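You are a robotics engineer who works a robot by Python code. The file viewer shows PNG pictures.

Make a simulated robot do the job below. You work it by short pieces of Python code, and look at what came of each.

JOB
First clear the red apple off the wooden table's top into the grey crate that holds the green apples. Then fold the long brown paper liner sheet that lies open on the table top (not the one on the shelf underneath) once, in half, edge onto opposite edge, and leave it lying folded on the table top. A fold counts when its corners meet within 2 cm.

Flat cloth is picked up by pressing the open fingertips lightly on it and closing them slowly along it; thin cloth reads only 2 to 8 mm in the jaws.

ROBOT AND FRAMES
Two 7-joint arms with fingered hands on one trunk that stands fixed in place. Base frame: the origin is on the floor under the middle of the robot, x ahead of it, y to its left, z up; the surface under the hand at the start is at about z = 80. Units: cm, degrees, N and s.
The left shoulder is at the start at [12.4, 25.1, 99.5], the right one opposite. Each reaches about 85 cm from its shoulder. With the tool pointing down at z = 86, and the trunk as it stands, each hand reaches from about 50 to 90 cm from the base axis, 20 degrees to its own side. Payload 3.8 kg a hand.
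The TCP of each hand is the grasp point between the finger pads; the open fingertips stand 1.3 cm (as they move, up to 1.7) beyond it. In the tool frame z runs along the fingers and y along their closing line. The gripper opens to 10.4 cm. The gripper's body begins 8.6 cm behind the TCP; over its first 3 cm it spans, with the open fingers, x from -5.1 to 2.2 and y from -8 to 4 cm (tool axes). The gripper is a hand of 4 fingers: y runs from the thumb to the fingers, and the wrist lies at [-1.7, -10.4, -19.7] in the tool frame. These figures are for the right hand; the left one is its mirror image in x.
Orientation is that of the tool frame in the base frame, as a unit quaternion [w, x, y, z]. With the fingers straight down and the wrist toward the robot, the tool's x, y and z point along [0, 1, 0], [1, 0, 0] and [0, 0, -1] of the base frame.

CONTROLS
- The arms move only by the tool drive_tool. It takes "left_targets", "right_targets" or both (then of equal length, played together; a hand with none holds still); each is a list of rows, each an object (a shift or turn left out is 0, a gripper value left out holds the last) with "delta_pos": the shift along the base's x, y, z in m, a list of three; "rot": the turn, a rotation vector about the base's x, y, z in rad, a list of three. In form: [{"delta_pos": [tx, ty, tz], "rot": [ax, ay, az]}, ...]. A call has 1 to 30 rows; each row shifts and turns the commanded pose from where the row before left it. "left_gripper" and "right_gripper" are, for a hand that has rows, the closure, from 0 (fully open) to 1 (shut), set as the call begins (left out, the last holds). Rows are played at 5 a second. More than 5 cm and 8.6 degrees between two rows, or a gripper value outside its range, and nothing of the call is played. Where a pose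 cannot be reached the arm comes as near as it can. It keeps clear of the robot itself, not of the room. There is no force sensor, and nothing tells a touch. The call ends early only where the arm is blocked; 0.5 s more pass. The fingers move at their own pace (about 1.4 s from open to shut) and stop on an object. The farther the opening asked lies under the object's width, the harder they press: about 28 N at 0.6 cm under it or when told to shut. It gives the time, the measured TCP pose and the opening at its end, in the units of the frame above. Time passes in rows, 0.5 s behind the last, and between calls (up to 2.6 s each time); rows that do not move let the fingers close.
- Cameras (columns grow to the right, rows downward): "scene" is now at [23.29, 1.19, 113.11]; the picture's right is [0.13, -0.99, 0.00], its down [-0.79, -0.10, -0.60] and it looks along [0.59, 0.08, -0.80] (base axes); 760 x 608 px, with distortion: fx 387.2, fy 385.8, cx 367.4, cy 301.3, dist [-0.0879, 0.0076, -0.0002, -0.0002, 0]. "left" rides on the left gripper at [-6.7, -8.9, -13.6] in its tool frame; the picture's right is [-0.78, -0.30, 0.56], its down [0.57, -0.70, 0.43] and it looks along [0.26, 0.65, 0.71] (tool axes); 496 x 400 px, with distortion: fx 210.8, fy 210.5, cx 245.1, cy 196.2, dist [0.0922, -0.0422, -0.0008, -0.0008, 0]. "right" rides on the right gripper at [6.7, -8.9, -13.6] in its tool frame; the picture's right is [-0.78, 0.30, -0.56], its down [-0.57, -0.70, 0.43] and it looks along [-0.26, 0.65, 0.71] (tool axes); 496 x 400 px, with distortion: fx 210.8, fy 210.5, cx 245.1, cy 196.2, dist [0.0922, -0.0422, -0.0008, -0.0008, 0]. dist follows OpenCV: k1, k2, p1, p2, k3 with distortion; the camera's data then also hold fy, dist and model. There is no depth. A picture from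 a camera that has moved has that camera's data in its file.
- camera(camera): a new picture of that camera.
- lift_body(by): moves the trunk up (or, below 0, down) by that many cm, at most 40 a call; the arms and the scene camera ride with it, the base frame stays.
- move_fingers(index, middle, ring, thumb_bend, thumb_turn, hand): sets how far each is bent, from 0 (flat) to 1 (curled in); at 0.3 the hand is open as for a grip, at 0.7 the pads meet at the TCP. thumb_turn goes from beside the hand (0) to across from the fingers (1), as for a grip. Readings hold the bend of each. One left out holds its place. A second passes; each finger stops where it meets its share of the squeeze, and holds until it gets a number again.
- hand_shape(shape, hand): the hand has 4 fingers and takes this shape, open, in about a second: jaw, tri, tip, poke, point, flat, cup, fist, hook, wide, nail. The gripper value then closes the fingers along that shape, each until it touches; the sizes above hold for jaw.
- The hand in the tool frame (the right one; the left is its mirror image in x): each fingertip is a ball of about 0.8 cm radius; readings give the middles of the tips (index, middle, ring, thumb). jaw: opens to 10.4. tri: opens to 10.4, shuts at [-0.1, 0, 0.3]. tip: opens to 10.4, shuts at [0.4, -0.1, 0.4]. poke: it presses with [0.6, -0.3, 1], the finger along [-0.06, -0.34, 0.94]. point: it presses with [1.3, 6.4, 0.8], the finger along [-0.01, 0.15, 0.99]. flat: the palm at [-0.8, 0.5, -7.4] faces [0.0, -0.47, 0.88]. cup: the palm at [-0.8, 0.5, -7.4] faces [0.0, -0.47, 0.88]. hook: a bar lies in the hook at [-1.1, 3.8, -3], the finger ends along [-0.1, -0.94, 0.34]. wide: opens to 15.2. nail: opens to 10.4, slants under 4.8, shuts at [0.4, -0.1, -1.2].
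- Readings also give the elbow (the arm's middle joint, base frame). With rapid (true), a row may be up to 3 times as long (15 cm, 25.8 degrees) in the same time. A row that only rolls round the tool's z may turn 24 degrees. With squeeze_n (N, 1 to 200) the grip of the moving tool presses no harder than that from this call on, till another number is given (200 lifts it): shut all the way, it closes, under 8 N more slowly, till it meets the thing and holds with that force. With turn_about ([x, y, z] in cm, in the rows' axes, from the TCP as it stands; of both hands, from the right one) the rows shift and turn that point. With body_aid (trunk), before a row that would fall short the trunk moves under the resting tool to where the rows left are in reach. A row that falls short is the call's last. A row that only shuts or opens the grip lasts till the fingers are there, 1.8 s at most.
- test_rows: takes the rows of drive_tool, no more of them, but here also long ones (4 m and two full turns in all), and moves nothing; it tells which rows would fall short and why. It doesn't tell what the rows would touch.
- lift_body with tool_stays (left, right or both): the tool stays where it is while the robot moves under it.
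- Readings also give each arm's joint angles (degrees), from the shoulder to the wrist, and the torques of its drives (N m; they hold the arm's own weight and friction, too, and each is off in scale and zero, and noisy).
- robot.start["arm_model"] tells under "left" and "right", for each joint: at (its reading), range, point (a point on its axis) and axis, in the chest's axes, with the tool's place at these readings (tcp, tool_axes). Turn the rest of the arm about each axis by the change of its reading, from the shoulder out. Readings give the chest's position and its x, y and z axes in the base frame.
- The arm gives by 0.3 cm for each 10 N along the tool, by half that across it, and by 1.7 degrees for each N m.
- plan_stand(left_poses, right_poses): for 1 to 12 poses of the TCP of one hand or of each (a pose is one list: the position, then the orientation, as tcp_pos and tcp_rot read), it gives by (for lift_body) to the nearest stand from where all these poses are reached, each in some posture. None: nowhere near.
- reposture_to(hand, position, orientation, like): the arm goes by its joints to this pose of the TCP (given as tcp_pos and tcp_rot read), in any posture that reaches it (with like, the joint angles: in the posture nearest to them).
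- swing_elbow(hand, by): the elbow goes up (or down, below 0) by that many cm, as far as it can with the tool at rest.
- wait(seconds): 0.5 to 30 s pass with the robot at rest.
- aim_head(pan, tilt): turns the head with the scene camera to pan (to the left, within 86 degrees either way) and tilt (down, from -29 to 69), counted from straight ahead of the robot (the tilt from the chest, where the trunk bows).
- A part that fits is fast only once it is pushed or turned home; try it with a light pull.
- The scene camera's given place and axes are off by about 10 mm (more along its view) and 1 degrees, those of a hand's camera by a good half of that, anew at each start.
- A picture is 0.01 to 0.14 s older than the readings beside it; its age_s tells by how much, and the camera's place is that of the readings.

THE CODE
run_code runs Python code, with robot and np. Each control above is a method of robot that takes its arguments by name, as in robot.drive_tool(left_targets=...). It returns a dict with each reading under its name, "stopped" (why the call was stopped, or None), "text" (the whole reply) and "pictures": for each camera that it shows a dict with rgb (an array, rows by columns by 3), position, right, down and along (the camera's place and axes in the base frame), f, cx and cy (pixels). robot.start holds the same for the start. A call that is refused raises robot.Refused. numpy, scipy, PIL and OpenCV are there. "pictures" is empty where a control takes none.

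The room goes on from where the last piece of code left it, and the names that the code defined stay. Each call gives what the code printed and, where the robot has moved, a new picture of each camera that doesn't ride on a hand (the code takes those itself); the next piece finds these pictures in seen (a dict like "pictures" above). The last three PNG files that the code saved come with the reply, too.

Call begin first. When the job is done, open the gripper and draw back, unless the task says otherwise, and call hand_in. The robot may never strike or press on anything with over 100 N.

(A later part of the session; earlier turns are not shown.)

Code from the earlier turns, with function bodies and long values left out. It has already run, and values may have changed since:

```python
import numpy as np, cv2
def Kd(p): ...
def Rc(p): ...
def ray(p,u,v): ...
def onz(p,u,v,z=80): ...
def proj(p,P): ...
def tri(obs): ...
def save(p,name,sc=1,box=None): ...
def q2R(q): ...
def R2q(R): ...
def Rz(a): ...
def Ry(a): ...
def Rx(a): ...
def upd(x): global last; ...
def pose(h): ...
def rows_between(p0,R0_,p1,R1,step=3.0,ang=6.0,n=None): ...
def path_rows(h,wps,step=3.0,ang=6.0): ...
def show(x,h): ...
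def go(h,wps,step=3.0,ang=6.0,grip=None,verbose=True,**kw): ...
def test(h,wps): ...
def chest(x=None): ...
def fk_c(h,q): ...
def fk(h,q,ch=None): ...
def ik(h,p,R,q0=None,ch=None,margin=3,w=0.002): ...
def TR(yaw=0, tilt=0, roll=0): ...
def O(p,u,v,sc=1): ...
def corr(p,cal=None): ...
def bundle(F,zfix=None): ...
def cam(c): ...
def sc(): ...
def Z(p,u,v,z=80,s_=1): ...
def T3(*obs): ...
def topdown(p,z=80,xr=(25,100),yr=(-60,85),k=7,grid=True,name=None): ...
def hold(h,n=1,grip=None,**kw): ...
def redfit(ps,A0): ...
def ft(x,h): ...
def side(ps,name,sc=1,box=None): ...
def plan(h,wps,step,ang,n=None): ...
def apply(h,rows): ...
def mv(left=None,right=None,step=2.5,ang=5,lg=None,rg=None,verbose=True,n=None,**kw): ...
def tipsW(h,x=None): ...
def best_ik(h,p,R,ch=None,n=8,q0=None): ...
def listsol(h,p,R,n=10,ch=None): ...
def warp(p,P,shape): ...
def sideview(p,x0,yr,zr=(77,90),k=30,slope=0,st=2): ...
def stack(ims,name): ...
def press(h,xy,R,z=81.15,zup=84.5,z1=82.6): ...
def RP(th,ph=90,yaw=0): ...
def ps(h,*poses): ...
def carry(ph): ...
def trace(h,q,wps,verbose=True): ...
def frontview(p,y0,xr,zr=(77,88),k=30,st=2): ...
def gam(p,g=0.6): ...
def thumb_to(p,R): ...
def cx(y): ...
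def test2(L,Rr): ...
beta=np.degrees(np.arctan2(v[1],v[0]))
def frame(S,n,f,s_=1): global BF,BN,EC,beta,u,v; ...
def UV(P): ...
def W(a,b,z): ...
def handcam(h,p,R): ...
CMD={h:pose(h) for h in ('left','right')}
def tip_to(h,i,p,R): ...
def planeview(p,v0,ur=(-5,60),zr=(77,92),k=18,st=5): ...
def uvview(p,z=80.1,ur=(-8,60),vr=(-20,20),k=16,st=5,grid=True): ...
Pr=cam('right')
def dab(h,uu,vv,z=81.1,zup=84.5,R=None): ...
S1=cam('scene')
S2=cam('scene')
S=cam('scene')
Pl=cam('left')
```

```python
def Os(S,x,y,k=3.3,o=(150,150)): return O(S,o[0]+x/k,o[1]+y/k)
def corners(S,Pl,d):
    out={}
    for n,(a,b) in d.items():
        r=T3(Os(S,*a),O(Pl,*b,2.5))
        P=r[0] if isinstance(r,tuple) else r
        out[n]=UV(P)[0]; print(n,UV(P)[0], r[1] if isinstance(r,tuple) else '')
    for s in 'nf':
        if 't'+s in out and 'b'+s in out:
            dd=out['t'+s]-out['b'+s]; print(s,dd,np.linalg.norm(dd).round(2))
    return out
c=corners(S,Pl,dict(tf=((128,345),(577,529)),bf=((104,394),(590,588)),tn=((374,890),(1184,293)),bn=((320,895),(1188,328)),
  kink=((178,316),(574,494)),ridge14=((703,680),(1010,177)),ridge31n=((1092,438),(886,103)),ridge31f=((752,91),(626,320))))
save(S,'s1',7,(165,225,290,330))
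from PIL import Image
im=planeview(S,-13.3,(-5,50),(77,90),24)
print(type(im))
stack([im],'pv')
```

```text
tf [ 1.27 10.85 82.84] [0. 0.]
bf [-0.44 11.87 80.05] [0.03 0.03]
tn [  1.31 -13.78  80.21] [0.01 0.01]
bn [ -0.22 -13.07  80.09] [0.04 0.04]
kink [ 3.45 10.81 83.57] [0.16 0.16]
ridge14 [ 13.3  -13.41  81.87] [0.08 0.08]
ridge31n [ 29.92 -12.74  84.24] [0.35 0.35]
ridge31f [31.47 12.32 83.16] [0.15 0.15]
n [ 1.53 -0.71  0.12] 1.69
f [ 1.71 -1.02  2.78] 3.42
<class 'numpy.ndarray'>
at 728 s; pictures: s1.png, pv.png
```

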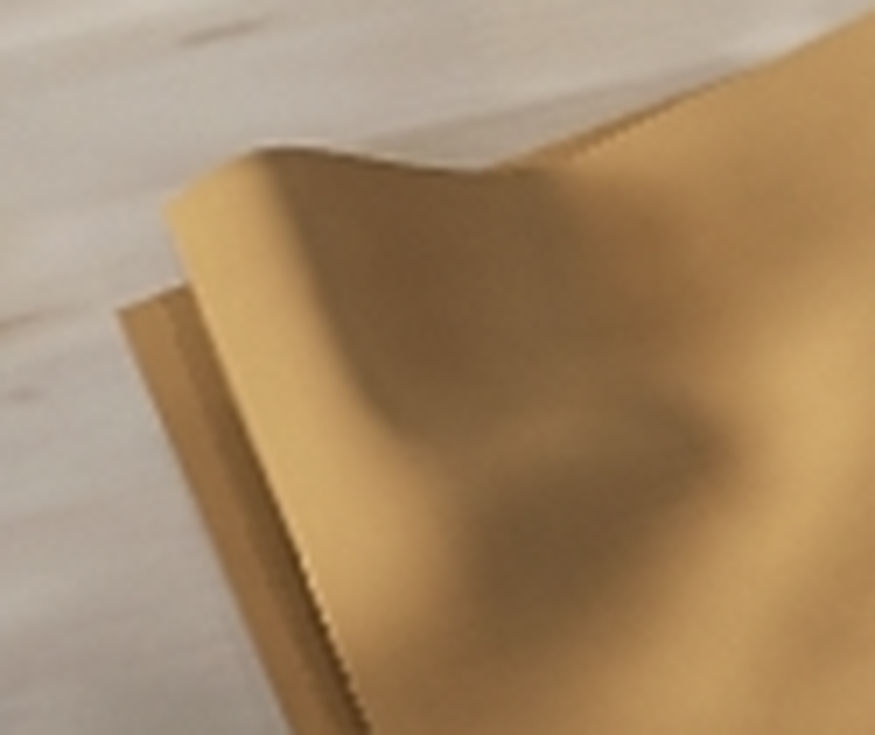

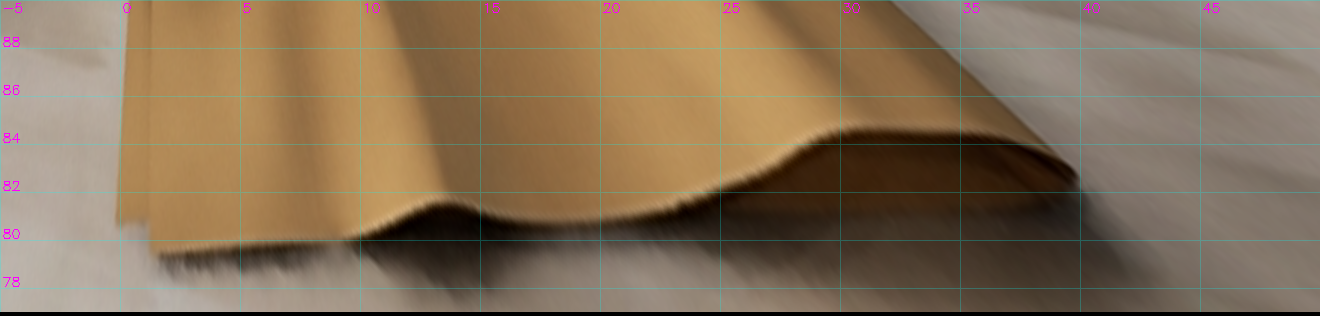

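```python
im=planeview(S,10.85,(-4,22),(78,87),48,2)
im2=planeview(Pl,10.85,(-4,22),(78,87),48,2)
stack([im,im2],'pv')
for px in [(20,527),(200,482),(400,426),(560,348),(700,293)]: pass
g=topdown(S,80,(25,110),(-70,45),8,name='td')
print(robot.start['arm_model']['right'])
```

```text
{'at': [133.05, 21.23, -74.02, 102.11, -97.14, 103.81, -101.36], 'range': [[-66.0, 170.0], [-23.0, 147.0], [-147.0, 147.0], [2.0, 144.0], [-164.0, 164.0], [-115.0, 115.0], [-172.0, 172.0]], 'point': [[1.53, -18.26, -0.01], [1.53, -25.16, -0.02], [8.09, -28.66, 6.16], [23.59, -34.2, 21.89], [24.83, -25.62, 26.83], [23.23, -6.36, 32.82], [27.66, -6.36, 29.56]], 'axis': [[0.0003, -1.0, -0.0009], [0.686, 0.0008, -0.7276], [0.6783, -0.3625, 0.6391], [-0.7319, -0.2574, 0.6309], [-0.0795, 0.9518, 0.2962], [-0.5804, 0.1974, -0.79], [0.8059, 0.0006, -0.592]], 'slides': [False, False, False, False, False, False, False], 'tcp': [38.88, -4.67, 17.0], 'tool_axes': [[-0.0002, 1.0, 0.0007], [0.9578, 0.0, 0.2874], [0.2874, 0.0008, -0.9578]]}
at 728 s; pictures: pv.png, td.png
```

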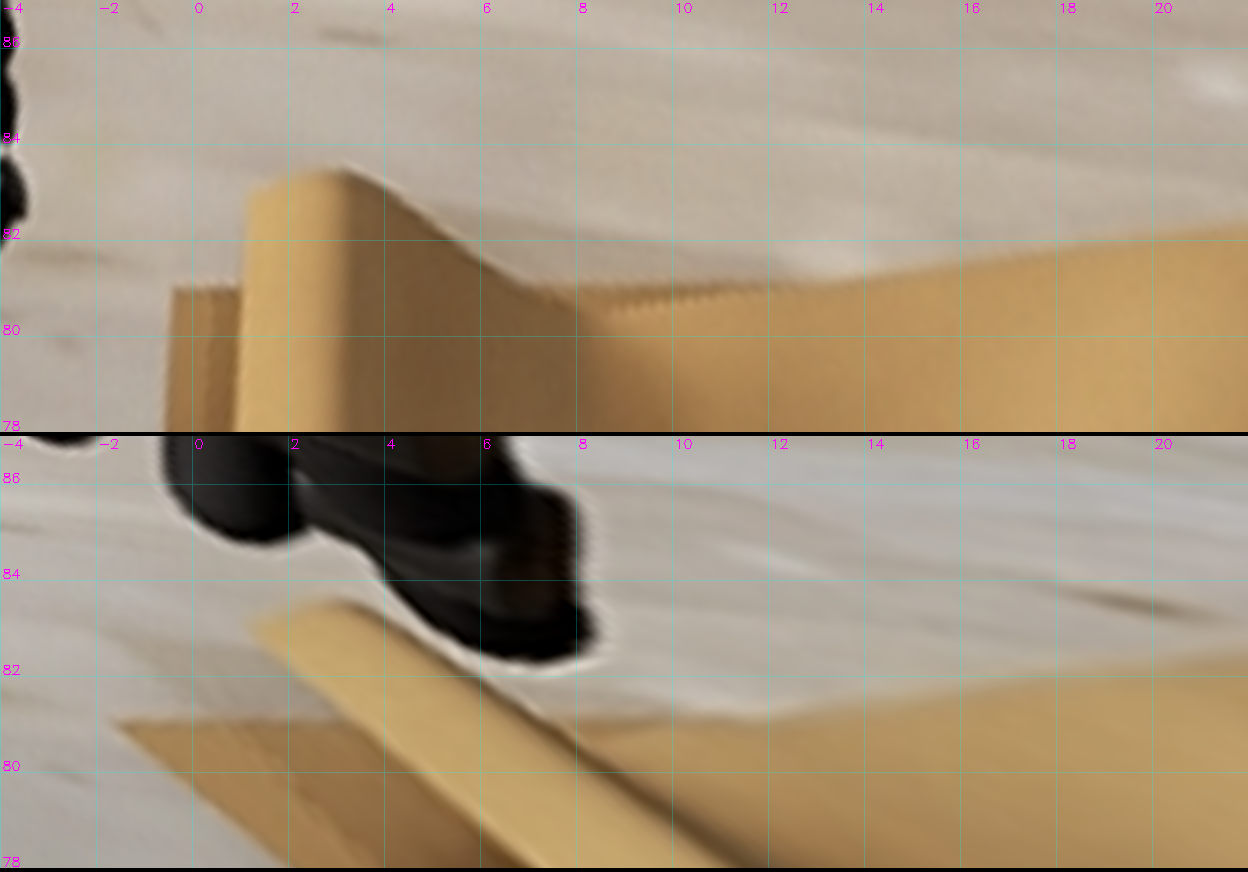

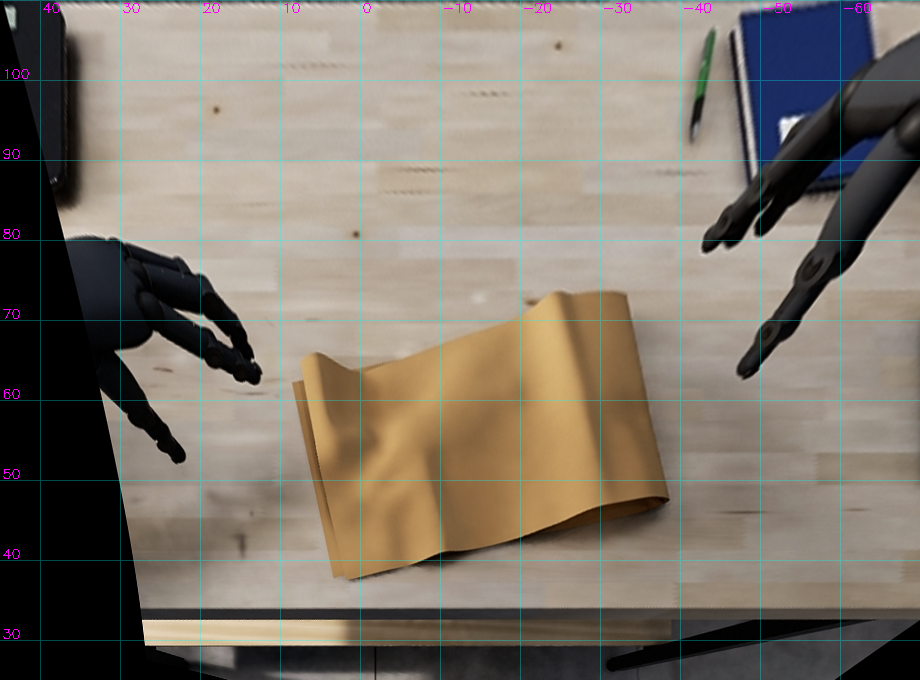

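```python
x=robot.lift_body(by=16); upd(x)
print(x['stopped'], x['chest position'], x['left_elbow'], x['right_elbow'])
for h in ('left','right'): CMD[h]=pose(h); print(h,CMD[h][0],x[h+'_joint angles'])
P0=W(19.5,-0.5,0); print(P0)
t=test('right',[(W(19.5,-0.5,86),TR(beta,0.8)),(W(19.5,-0.5,81.1),None),(np.array([54,-8,81.1]),TR(90,0.8)),(np.array([45.5,-6,81.1]),None),(np.array([38.5,-4,81.1]),None)])
t=test('left',[(np.array([40,12,95]),TR(-75,10)),(np.array([28,3,88]),TR(-90,0)),(np.array([28,3,75]),None)])
x=robot.aim_head(pan=-8,tilt=62); upd(x)
```

```text
None [4.06, -0.08, 120.07] [23.89, 50.49, 112.32] [23.76, -50.76, 113.27]
left [ 52.74  15.45 102.4 ] [67.0, 56.7, -58.8, 108.5, 97.0, -45.0, -22.2]
right [ 59.1  -35.51 106.12] [69.4, 57.0, -43.0, 96.9, 65.7, -79.3, 18.2]
[ 53.98 -13.5    0.  ]
every row is in reach
right fingertips at the last pose, as now bent (base frame): [[37.2, 1.8, 80.9], [39.5, 1.9, 80.8], [41.9, 1.9, 81.2], [38.3, -10.1, 80.9]]
every row is in reach
left fingertips at the last pose, as now bent (base frame): [[26.8, -2.7, 74.8], [29.1, -3.0, 74.7], [31.5, -3.0, 75.0], [28.0, 9.1, 74.9]]
at 735 s; pictures: scene
```

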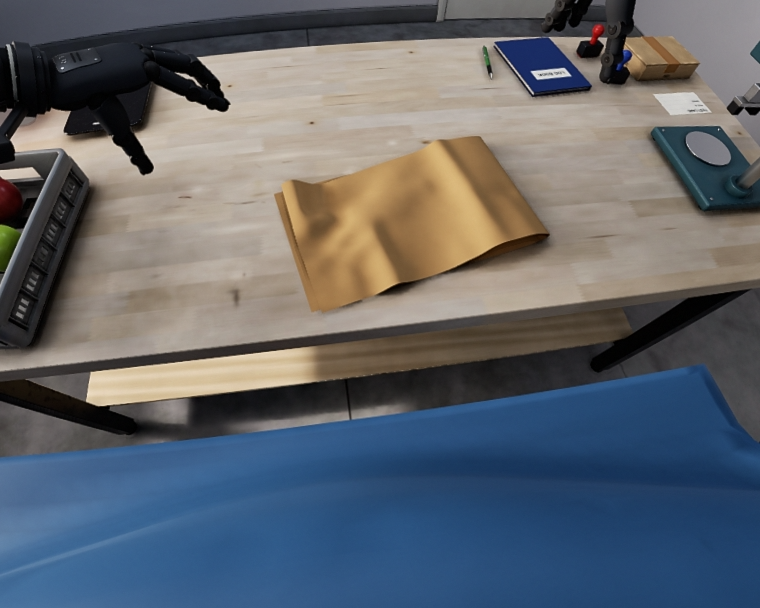

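```python
x=robot.aim_head(pan=-8,tilt=55); upd(x)
mv(right=[(W(19.5,-0.5,92),TR(beta,0.8))],step=3)
mv(right=[(W(19.5,-0.5,82.6),None)],step=1.5)
mv(right=[(W(19.5,-0.5,81.05),None)],step=0.3)
print(tipsW('right'))
S0=cam('scene')
mv(right=[(np.array([54.2,-12,81.05]),TR(beta+25,0.8))],step=0.8,ang=2)
print(tipsW('right'))
S=cam('scene'); side([S0,S],'s1',1.8,(200,100,620,420))
```

```text
right t 741.0 pos [ 53.85 -13.4   92.03] err [-0.13  0.1   0.03] [ 0.01 -0.09 -0.21] gap 9.64 q [56.9, 35.8, -57.3, 112.5, 34.4, -83.0, 49.4] el [27.98, -41.83, 104.29]
right t 743.7 pos [ 53.9  -13.55  82.65] err [-0.08 -0.05  0.05] [-0.08 -0.02 -0.21] gap 9.64 q [48.9, 35.0, -61.8, 105.2, 25.6, -71.1, 50.2] el [25.82, -41.46, 100.35]
right t 745.4 pos [ 53.88 -13.5   81.21] err [-0.1  -0.    0.16] [ 0.01 -0.09 -0.21] gap 9.64 q [47.7, 34.6, -62.2, 103.5, 24.2, -69.2, 50.2] el [25.35, -41.23, 100.29]
[[ 59.43 -11.21  80.96]
 [ 60.04 -13.34  80.95]
 [ 60.45 -15.75  81.38]
 [ 48.   -14.71  81.06]]
right t 749.3 pos [ 54.16 -12.04  81.17] err [-0.04 -0.04  0.12] [ 0.09 -0.54 -0.34] gap 9.64 q [53.6, 37.3, -67.0, 98.3, 43.5, -53.8, 22.6] el [26.57, -42.25, 102.43]
[[ 58.24  -7.63  80.96]
 [ 59.69  -9.3   80.95]
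 [ 61.07 -11.31  81.4 ]
 [ 49.33 -15.62  80.98]]
at 750 s; pictures: scene, s1.png
```

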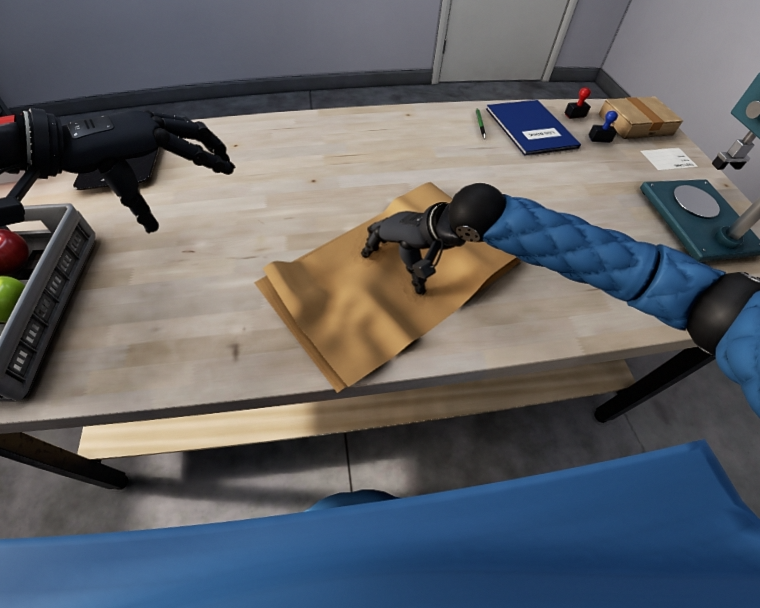

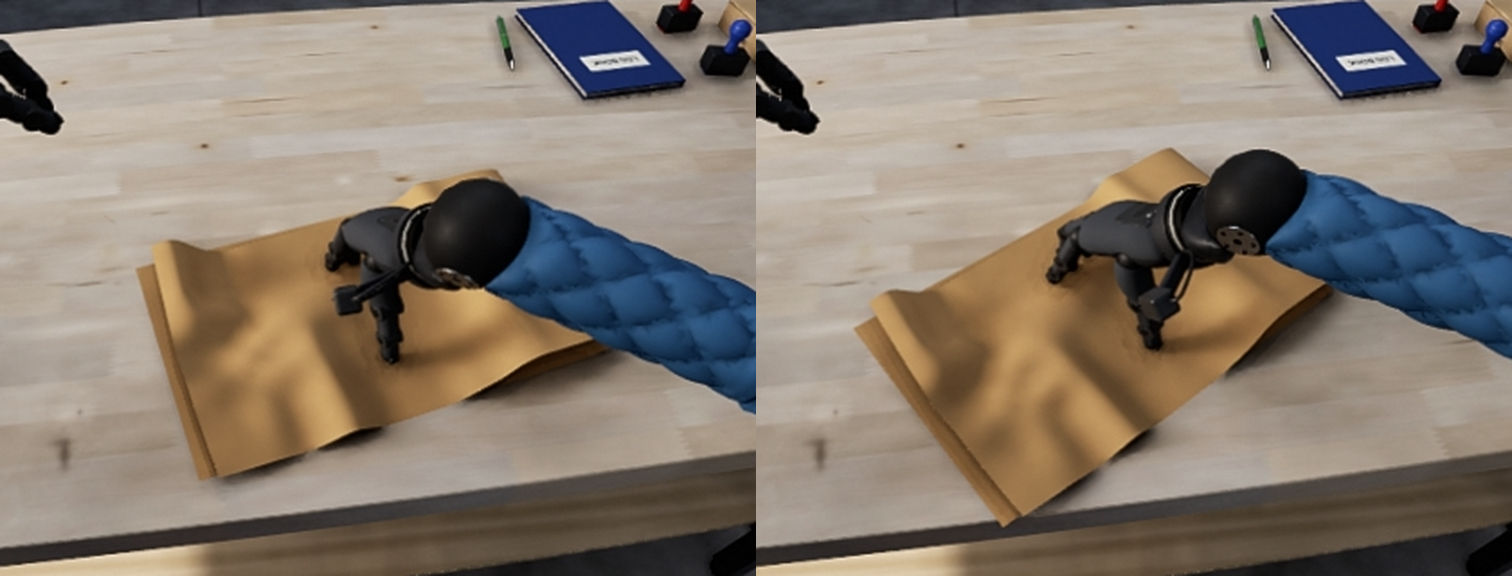

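```python
mv(right=[(np.array([54.5,-9,81.05]),TR(65,0.8))],step=0.8,ang=2)
mv(right=[(np.array([54,-6,81.05]),TR(90,0.8))],step=0.8,ang=2)
print(tipsW('right'))
S=cam('scene'); save(S,'s0',3,(200,130,620,450))
g=topdown(S,80,(20,85),(-35,25),14,name='td')
```

```text
right t 756.6 pos [54.39 -9.07 81.33] err [-0.11 -0.07  0.28] [ 0.05 -0.42 -0.43] gap 9.59 q [60.0, 32.5, -70.4, 85.7, 73.0, -50.4, -20.7] el [29.23, -39.92, 104.04]
right t 760.0 pos [53.82 -5.94 81.22] err [-0.18  0.06  0.17] [ 0.23 -0.11 -0.12] gap 9.54 q [62.6, 23.5, -68.9, 71.8, 89.9, -61.6, -55.0] el [31.97, -35.47, 104.28]
[[ 52.67  -0.04  80.98]
 [ 54.95   0.02  81.02]
 [ 57.32   0.06  81.42]
 [ 53.69 -11.98  80.99]]
at 761 s; pictures: scene, s0.png, td.png
```

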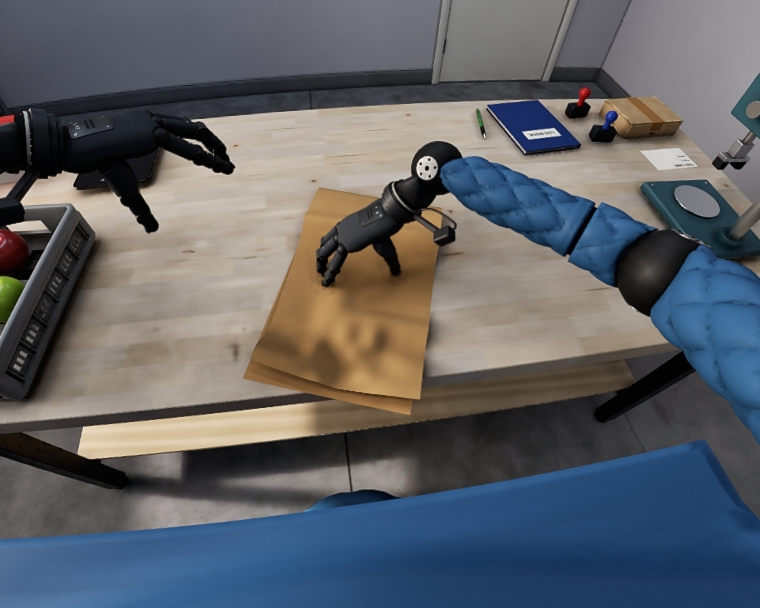

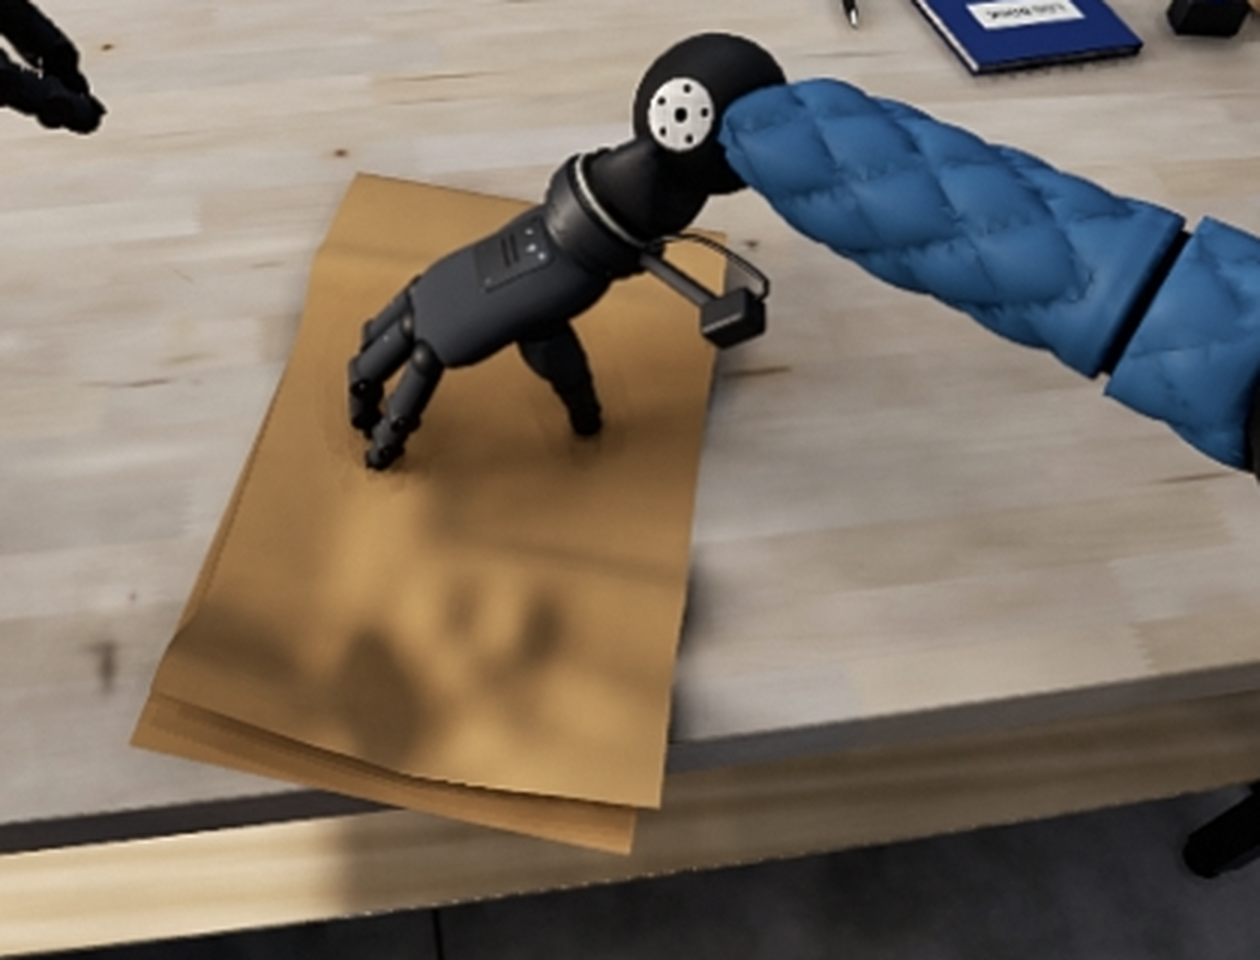

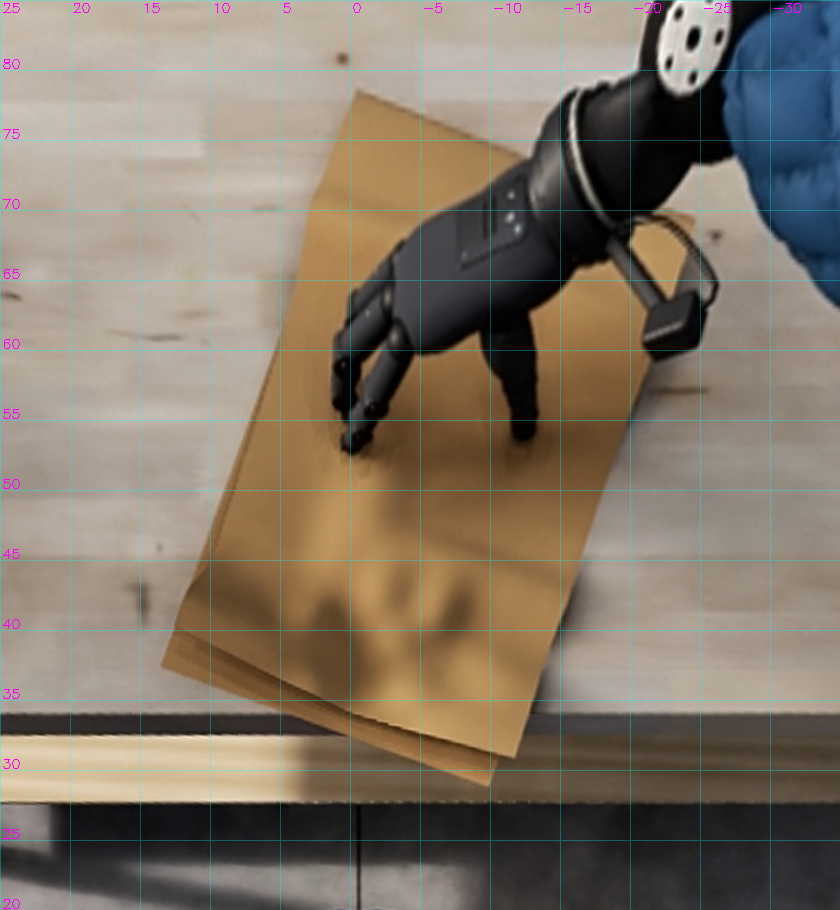

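```python
t=test('right',[(np.array([50,-6,81.05]),TR(115,0.8))])
mv(right=[(np.array([50,-6,81.0]),TR(113,0.8))],step=0.6,ang=1.5)
print(tipsW('right'))
S=cam('scene'); save(S,'s0',3,(200,130,620,480))
g=topdown(S,80,(20,85),(-35,25),14,name='td')
```

```text
every row is in reach
right fingertips at the last pose, as now bent (base frame): [[46.5, -1.3, 80.6], [48.5, -0.2, 80.5], [50.7, 0.8, 80.9], [52.5, -11.7, 80.7]]
right t 766.8 pos [49.92 -6.01 81.27] err [-0.08 -0.01  0.27] [ 0.41 -0.2  -0.05] gap 9.63 q [63.6, 21.6, -70.4, 70.2, 96.9, -73.3, -75.3] el [32.15, -34.24, 104.06]
[[ 46.55  -1.03  81.04]
 [ 48.65  -0.09  80.97]
 [ 50.79   0.88  81.49]
 [ 52.16 -11.61  81.03]]
at 768 s; pictures: scene, s0.png, td.png
```

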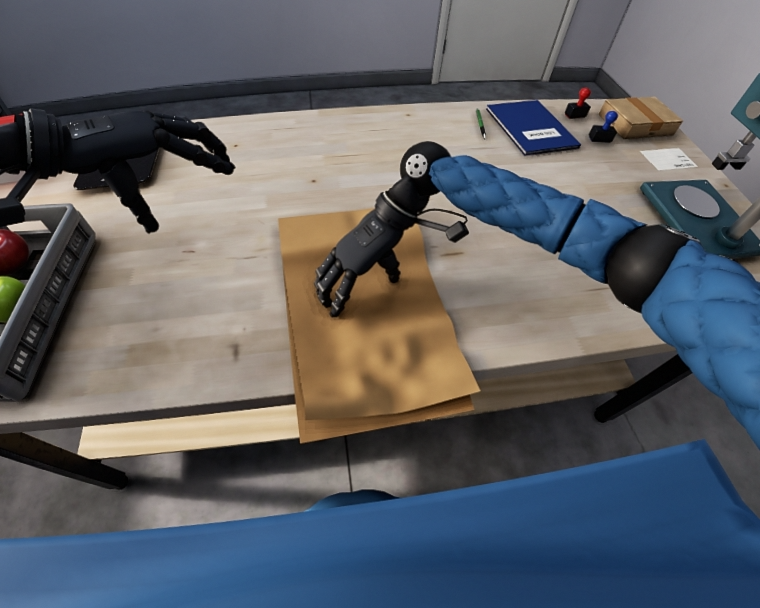

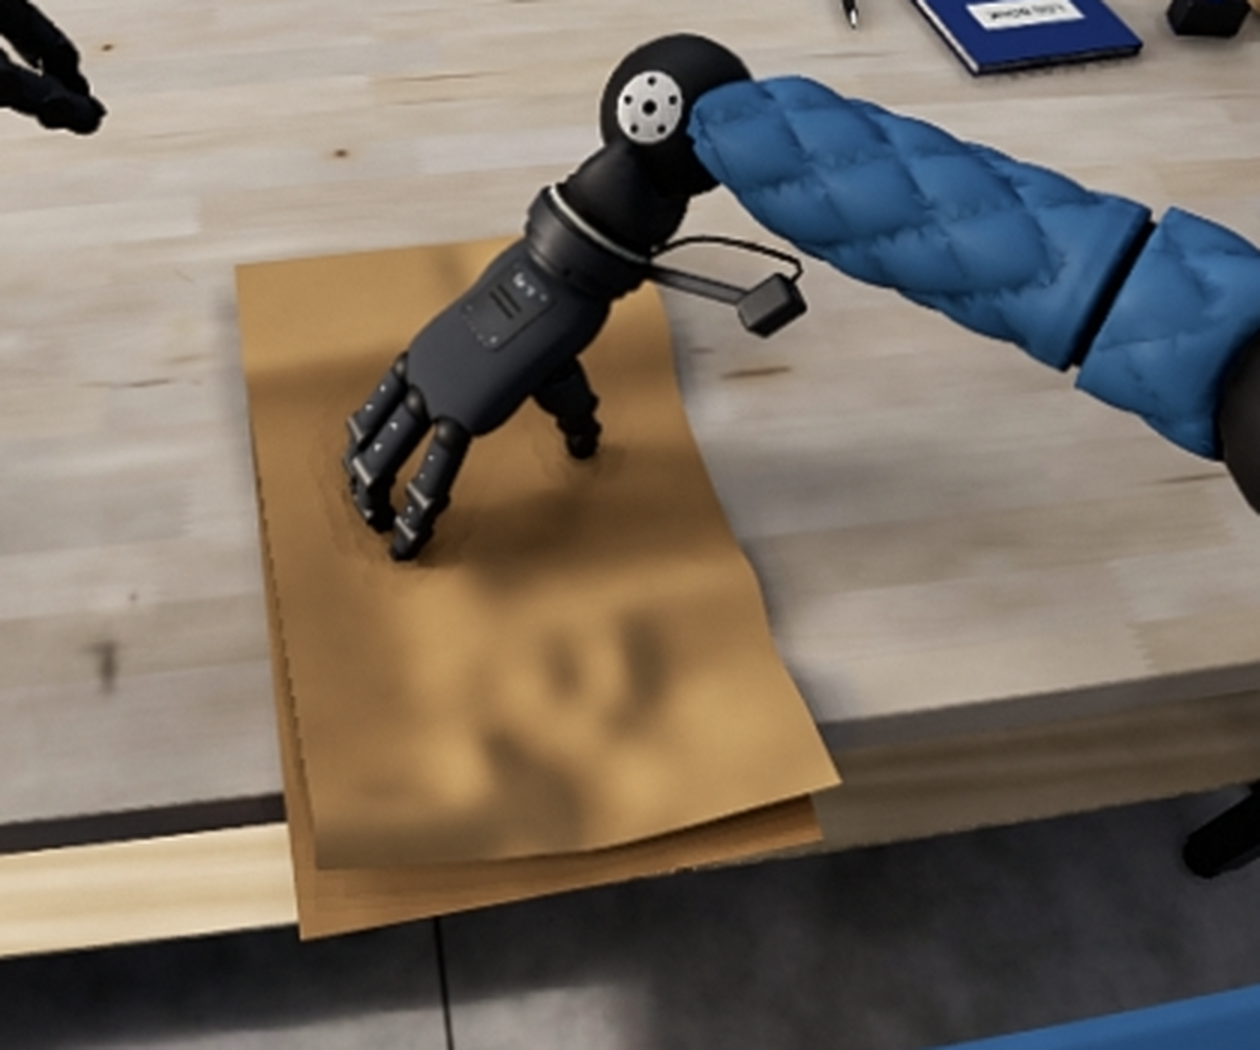

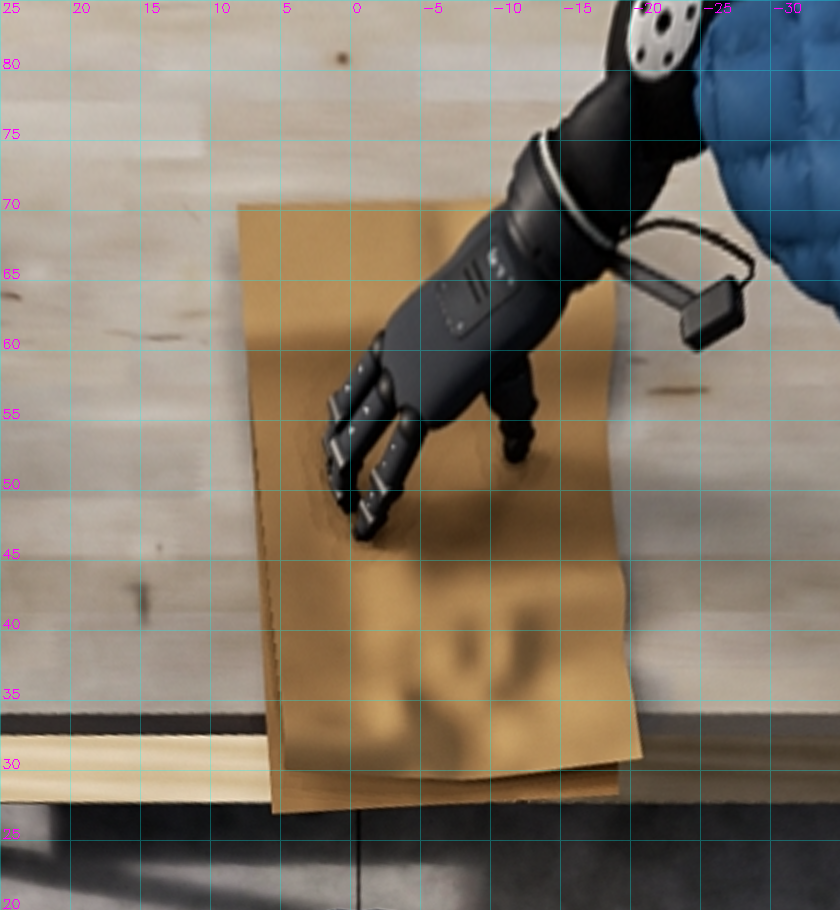

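```python
mv(right=[(np.array([48.9,-6,81.0]),TR(110.5,0.8))],step=0.4,ang=1)
mv(right=[(np.array([48.9,-6,82.5]),None)],step=0.4,verbose=False)
mv(right=[(np.array([48.9,-6,87]),None)],step=1.5,verbose=False)
mv(right=[(np.array([45,-5,88]),TR(90,0.8))],step=2)
S=cam('scene'); save(S,'s0',3,(200,130,620,480))
g=topdown(S,80,(20,85),(-35,25),14,name='td')
Pr=cam('right'); save(Pr,'r0',2.5)
```

```text
right t 770.7 pos [48.76 -5.99 81.1 ] err [-0.14  0.01  0.1 ] [ 0.29 -0.21  0.12] gap 9.63 q [62.3, 23.9, -70.6, 75.6, 95.2, -70.9, -70.5] el [31.56, -35.46, 104.16]
right t 775.8 pos [44.92 -5.05 88.19] err [-0.08 -0.05  0.19] [-0.11 -0.11 -0.23] gap 9.6 q [63.8, 34.1, -70.2, 102.6, 83.0, -62.8, -30.7] el [30.03, -40.72, 105.92]
at 778 s; pictures: scene, s0.png, td.png, r0.png
```

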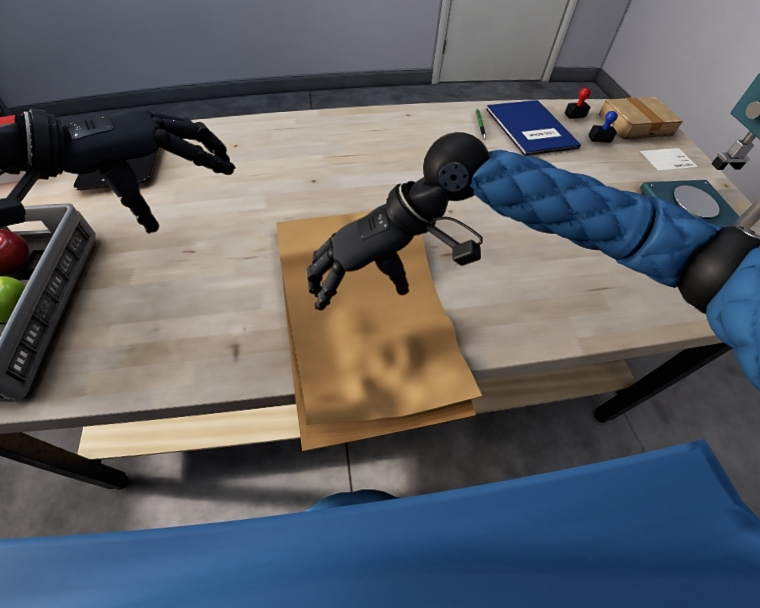

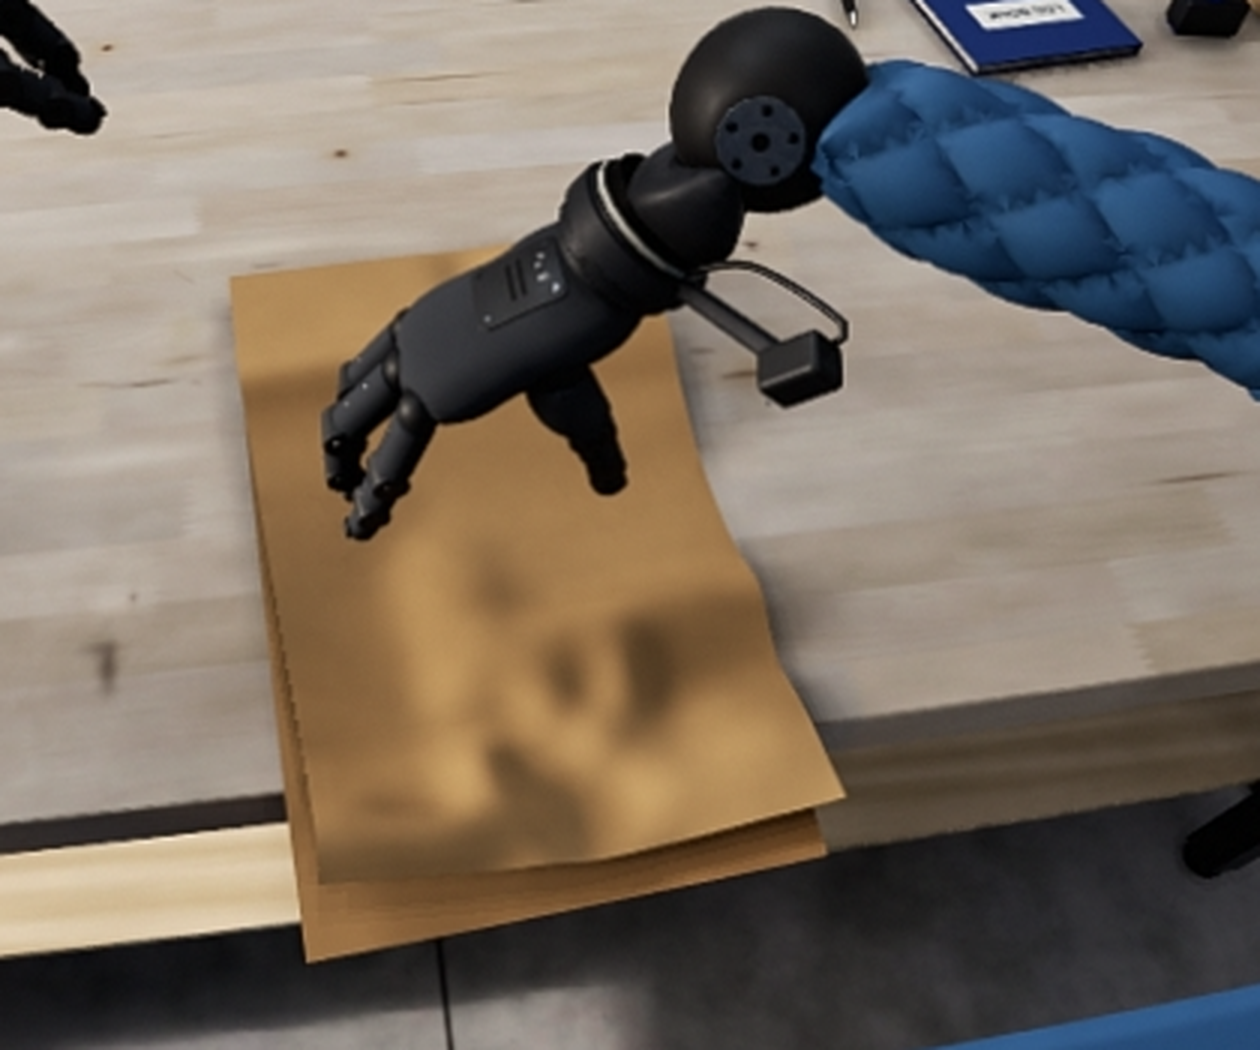

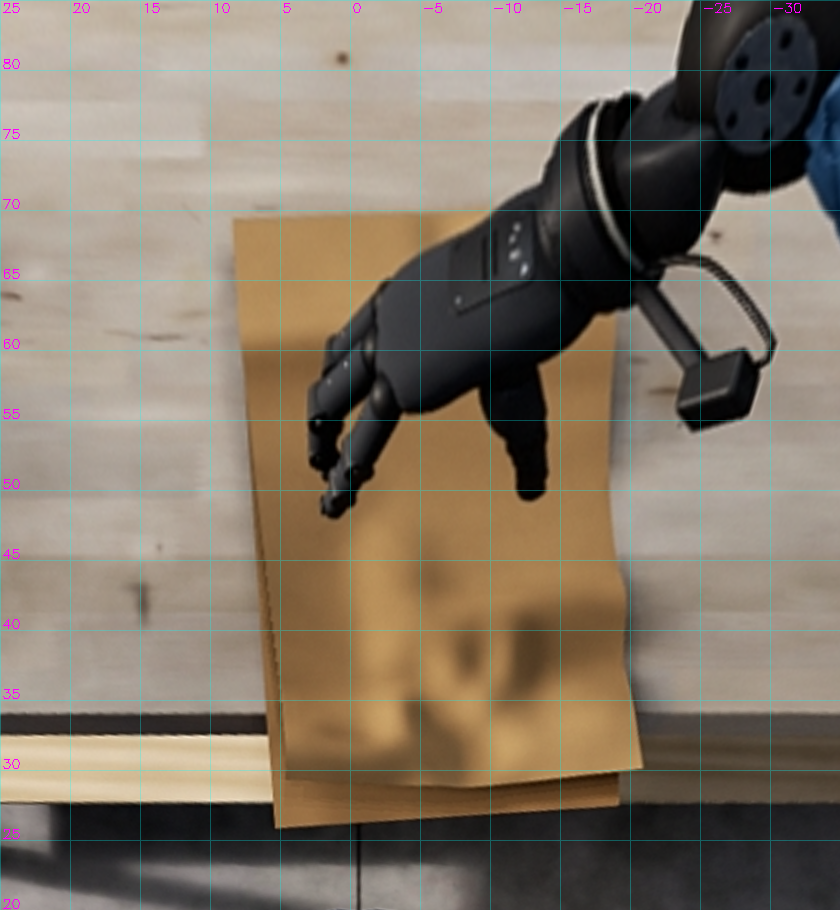

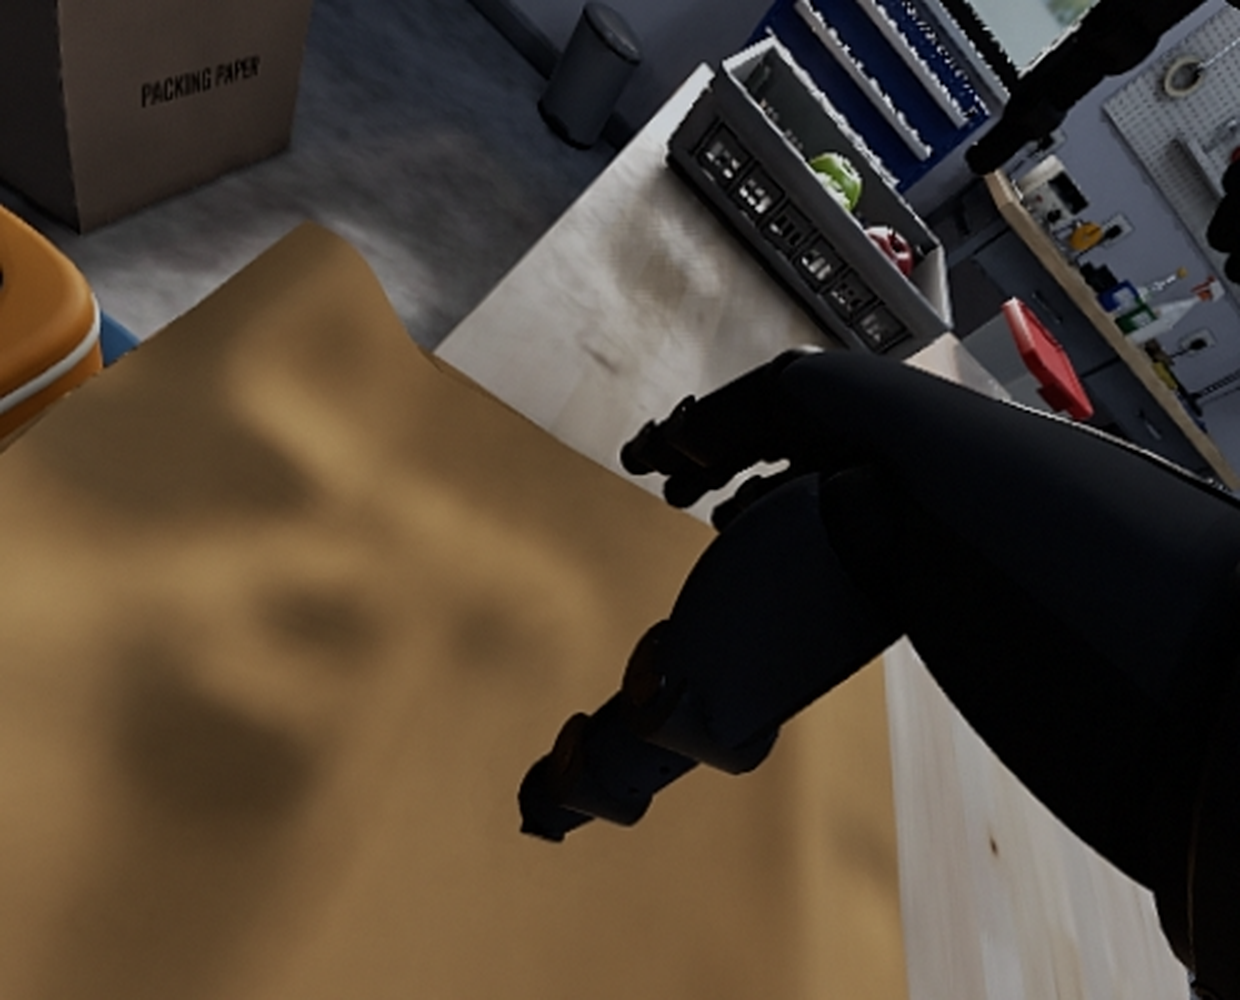

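```python
mv(right=[(np.array([39.2,-4,86]),None)],step=2,verbose=False)
mv(right=[(np.array([39.2,-4,82.4]),None)],step=0.9,verbose=False)
mv(right=[(np.array([39.2,-4,81.05]),None)],step=0.3)
print(tipsW('right'))
x=robot.hand_shape(shape='tip',hand='left'); upd(x)
print(x['left_fingertips'],x['left_bend'])
from scipy.spatial.transform import Rotation as Rot
def lean(R,deg): return Rot.from_rotvec(np.radians(deg)*np.array([0,-1.0,0])).as_matrix()@R
Rl=lean(TR(-90,0),15); print(Rl, type(TR(0,0)))
t=test('left',[(np.array([40,20,98]),TR(-75,10)),(np.array([29,14,92]),Rl),(np.array([29,1,88]),None),(np.array([30,1,75]),None)])
```

```text
right t 785.0 pos [39.15 -3.99 81.2 ] err [-0.05  0.01  0.15] [ 0.   -0.11 -0.12] gap 9.6 q [55.5, 35.8, -75.9, 108.7, 72.0, -55.1, -26.0] el [26.94, -41.59, 102.59]
[[ 38.     1.91  80.94]
 [ 40.26   1.94  80.82]
 [ 42.65   2.01  81.37]
 [ 39.18 -10.08  81.04]]
[[-1.18, 5.8, 0.3], [1.07, -0.38, -4.43], [3.0, -0.74, -5.11], [0.06, -5.96, 0.14]] [0.31, 0.92, 0.93, 0.3, 0.98]
[[ 0.97  0.    0.26]
 [ 0.   -1.    0.  ]
 [ 0.26  0.   -0.97]] <class 'numpy.ndarray'>
left hand would fall short: row 2, 3 (row 2: joint 4 at its end (1 is at the shoulder); short by 4.1 cm and 7.0 degrees; another posture of the arm reaches the last pose; with body_aid the robot looks for a place from which the rows are in reach)
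left fingertips at the last pose, as now bent (base frame): [[28.9, -4.9, 74.5], [29.9, 1.2, 79.8], [31.5, 1.6, 81.1], [30.1, 7.0, 75.0]]
at 787 s; pictures: scene
```

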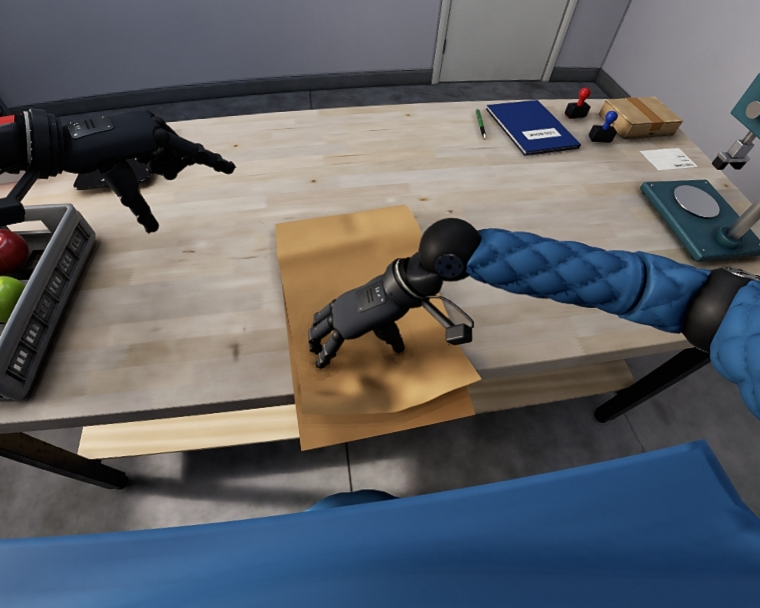

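```python
CMD['left']=pose('left')
R0=TR(-90,0)
wp=[(np.array([42,17,98]),TR(-80,8)),(np.array([32,14,90]),R0),(np.array([28.5,6,88]),None),(np.array([28.5,-1.5,87.5]),None)]
t=test('left',wp+[(np.array([29,-1.5,80]),lean(R0,10)),(np.array([31,-1.5,75]),lean(R0,25))])
if 'every row' in t['text']:
    mv(left=wp[:1],lg=0.3)
    mv(left=wp[1:2])
    Pl0=cam('left')
    mv(left=wp[2:3],step=1.5)
    print(tipsW('left'),tipsW('right'))
    S=cam('scene'); save(S,'s0',3,(200,200,620,520))
    Pl=cam('left'); side([Pl0,Pl],'l0',1.6)
    Pr=cam('right'); save(Pr,'r0',2.5)
```

```text
every row is in reach
left fingertips at the last pose, as now bent (base frame): [[30.0, -7.4, 74.3], [30.1, -1.3, 79.7], [31.4, -0.9, 81.2], [31.1, 4.5, 75.0]]
left t 791.5 pos [42.08 16.83 98.08] err [ 0.08 -0.17  0.08] [-0.4  -0.05 -0.34] gap 7.54 q [67.2, 62.0, -62.9, 119.9, 101.6, -57.5, -31.3] el [21.34, 52.08, 112.61]
left t 793.4 pos [32.   13.86 90.23] err [-0.   -0.14  0.23] [-0.23 -0.34 -0.11] gap 7.54 q [59.7, 60.2, -71.6, 134.8, 81.5, -57.6, -22.4] el [21.09, 51.54, 109.37]
left t 796.0 pos [28.53  5.85 88.17] err [ 0.03 -0.15  0.17] [-0.23 -0.34 -0.  ] gap 7.54 q [56.5, 44.8, -76.2, 136.8, 63.0, -62.0, -4.3] el [25.24, 45.99, 104.68]
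[[27.39  1.53 87.75]
 [29.64  6.29 92.7 ]
 [31.49  6.54 93.52]
 [28.53 10.39 87.79]] [[ 37.98   1.85  80.94]
 [ 40.22   1.92  80.83]
 [ 42.63   1.97  81.37]
 [ 39.14 -10.    81.14]]
at 796 s; pictures: scene, s0.png, l0.png, r0.png
```

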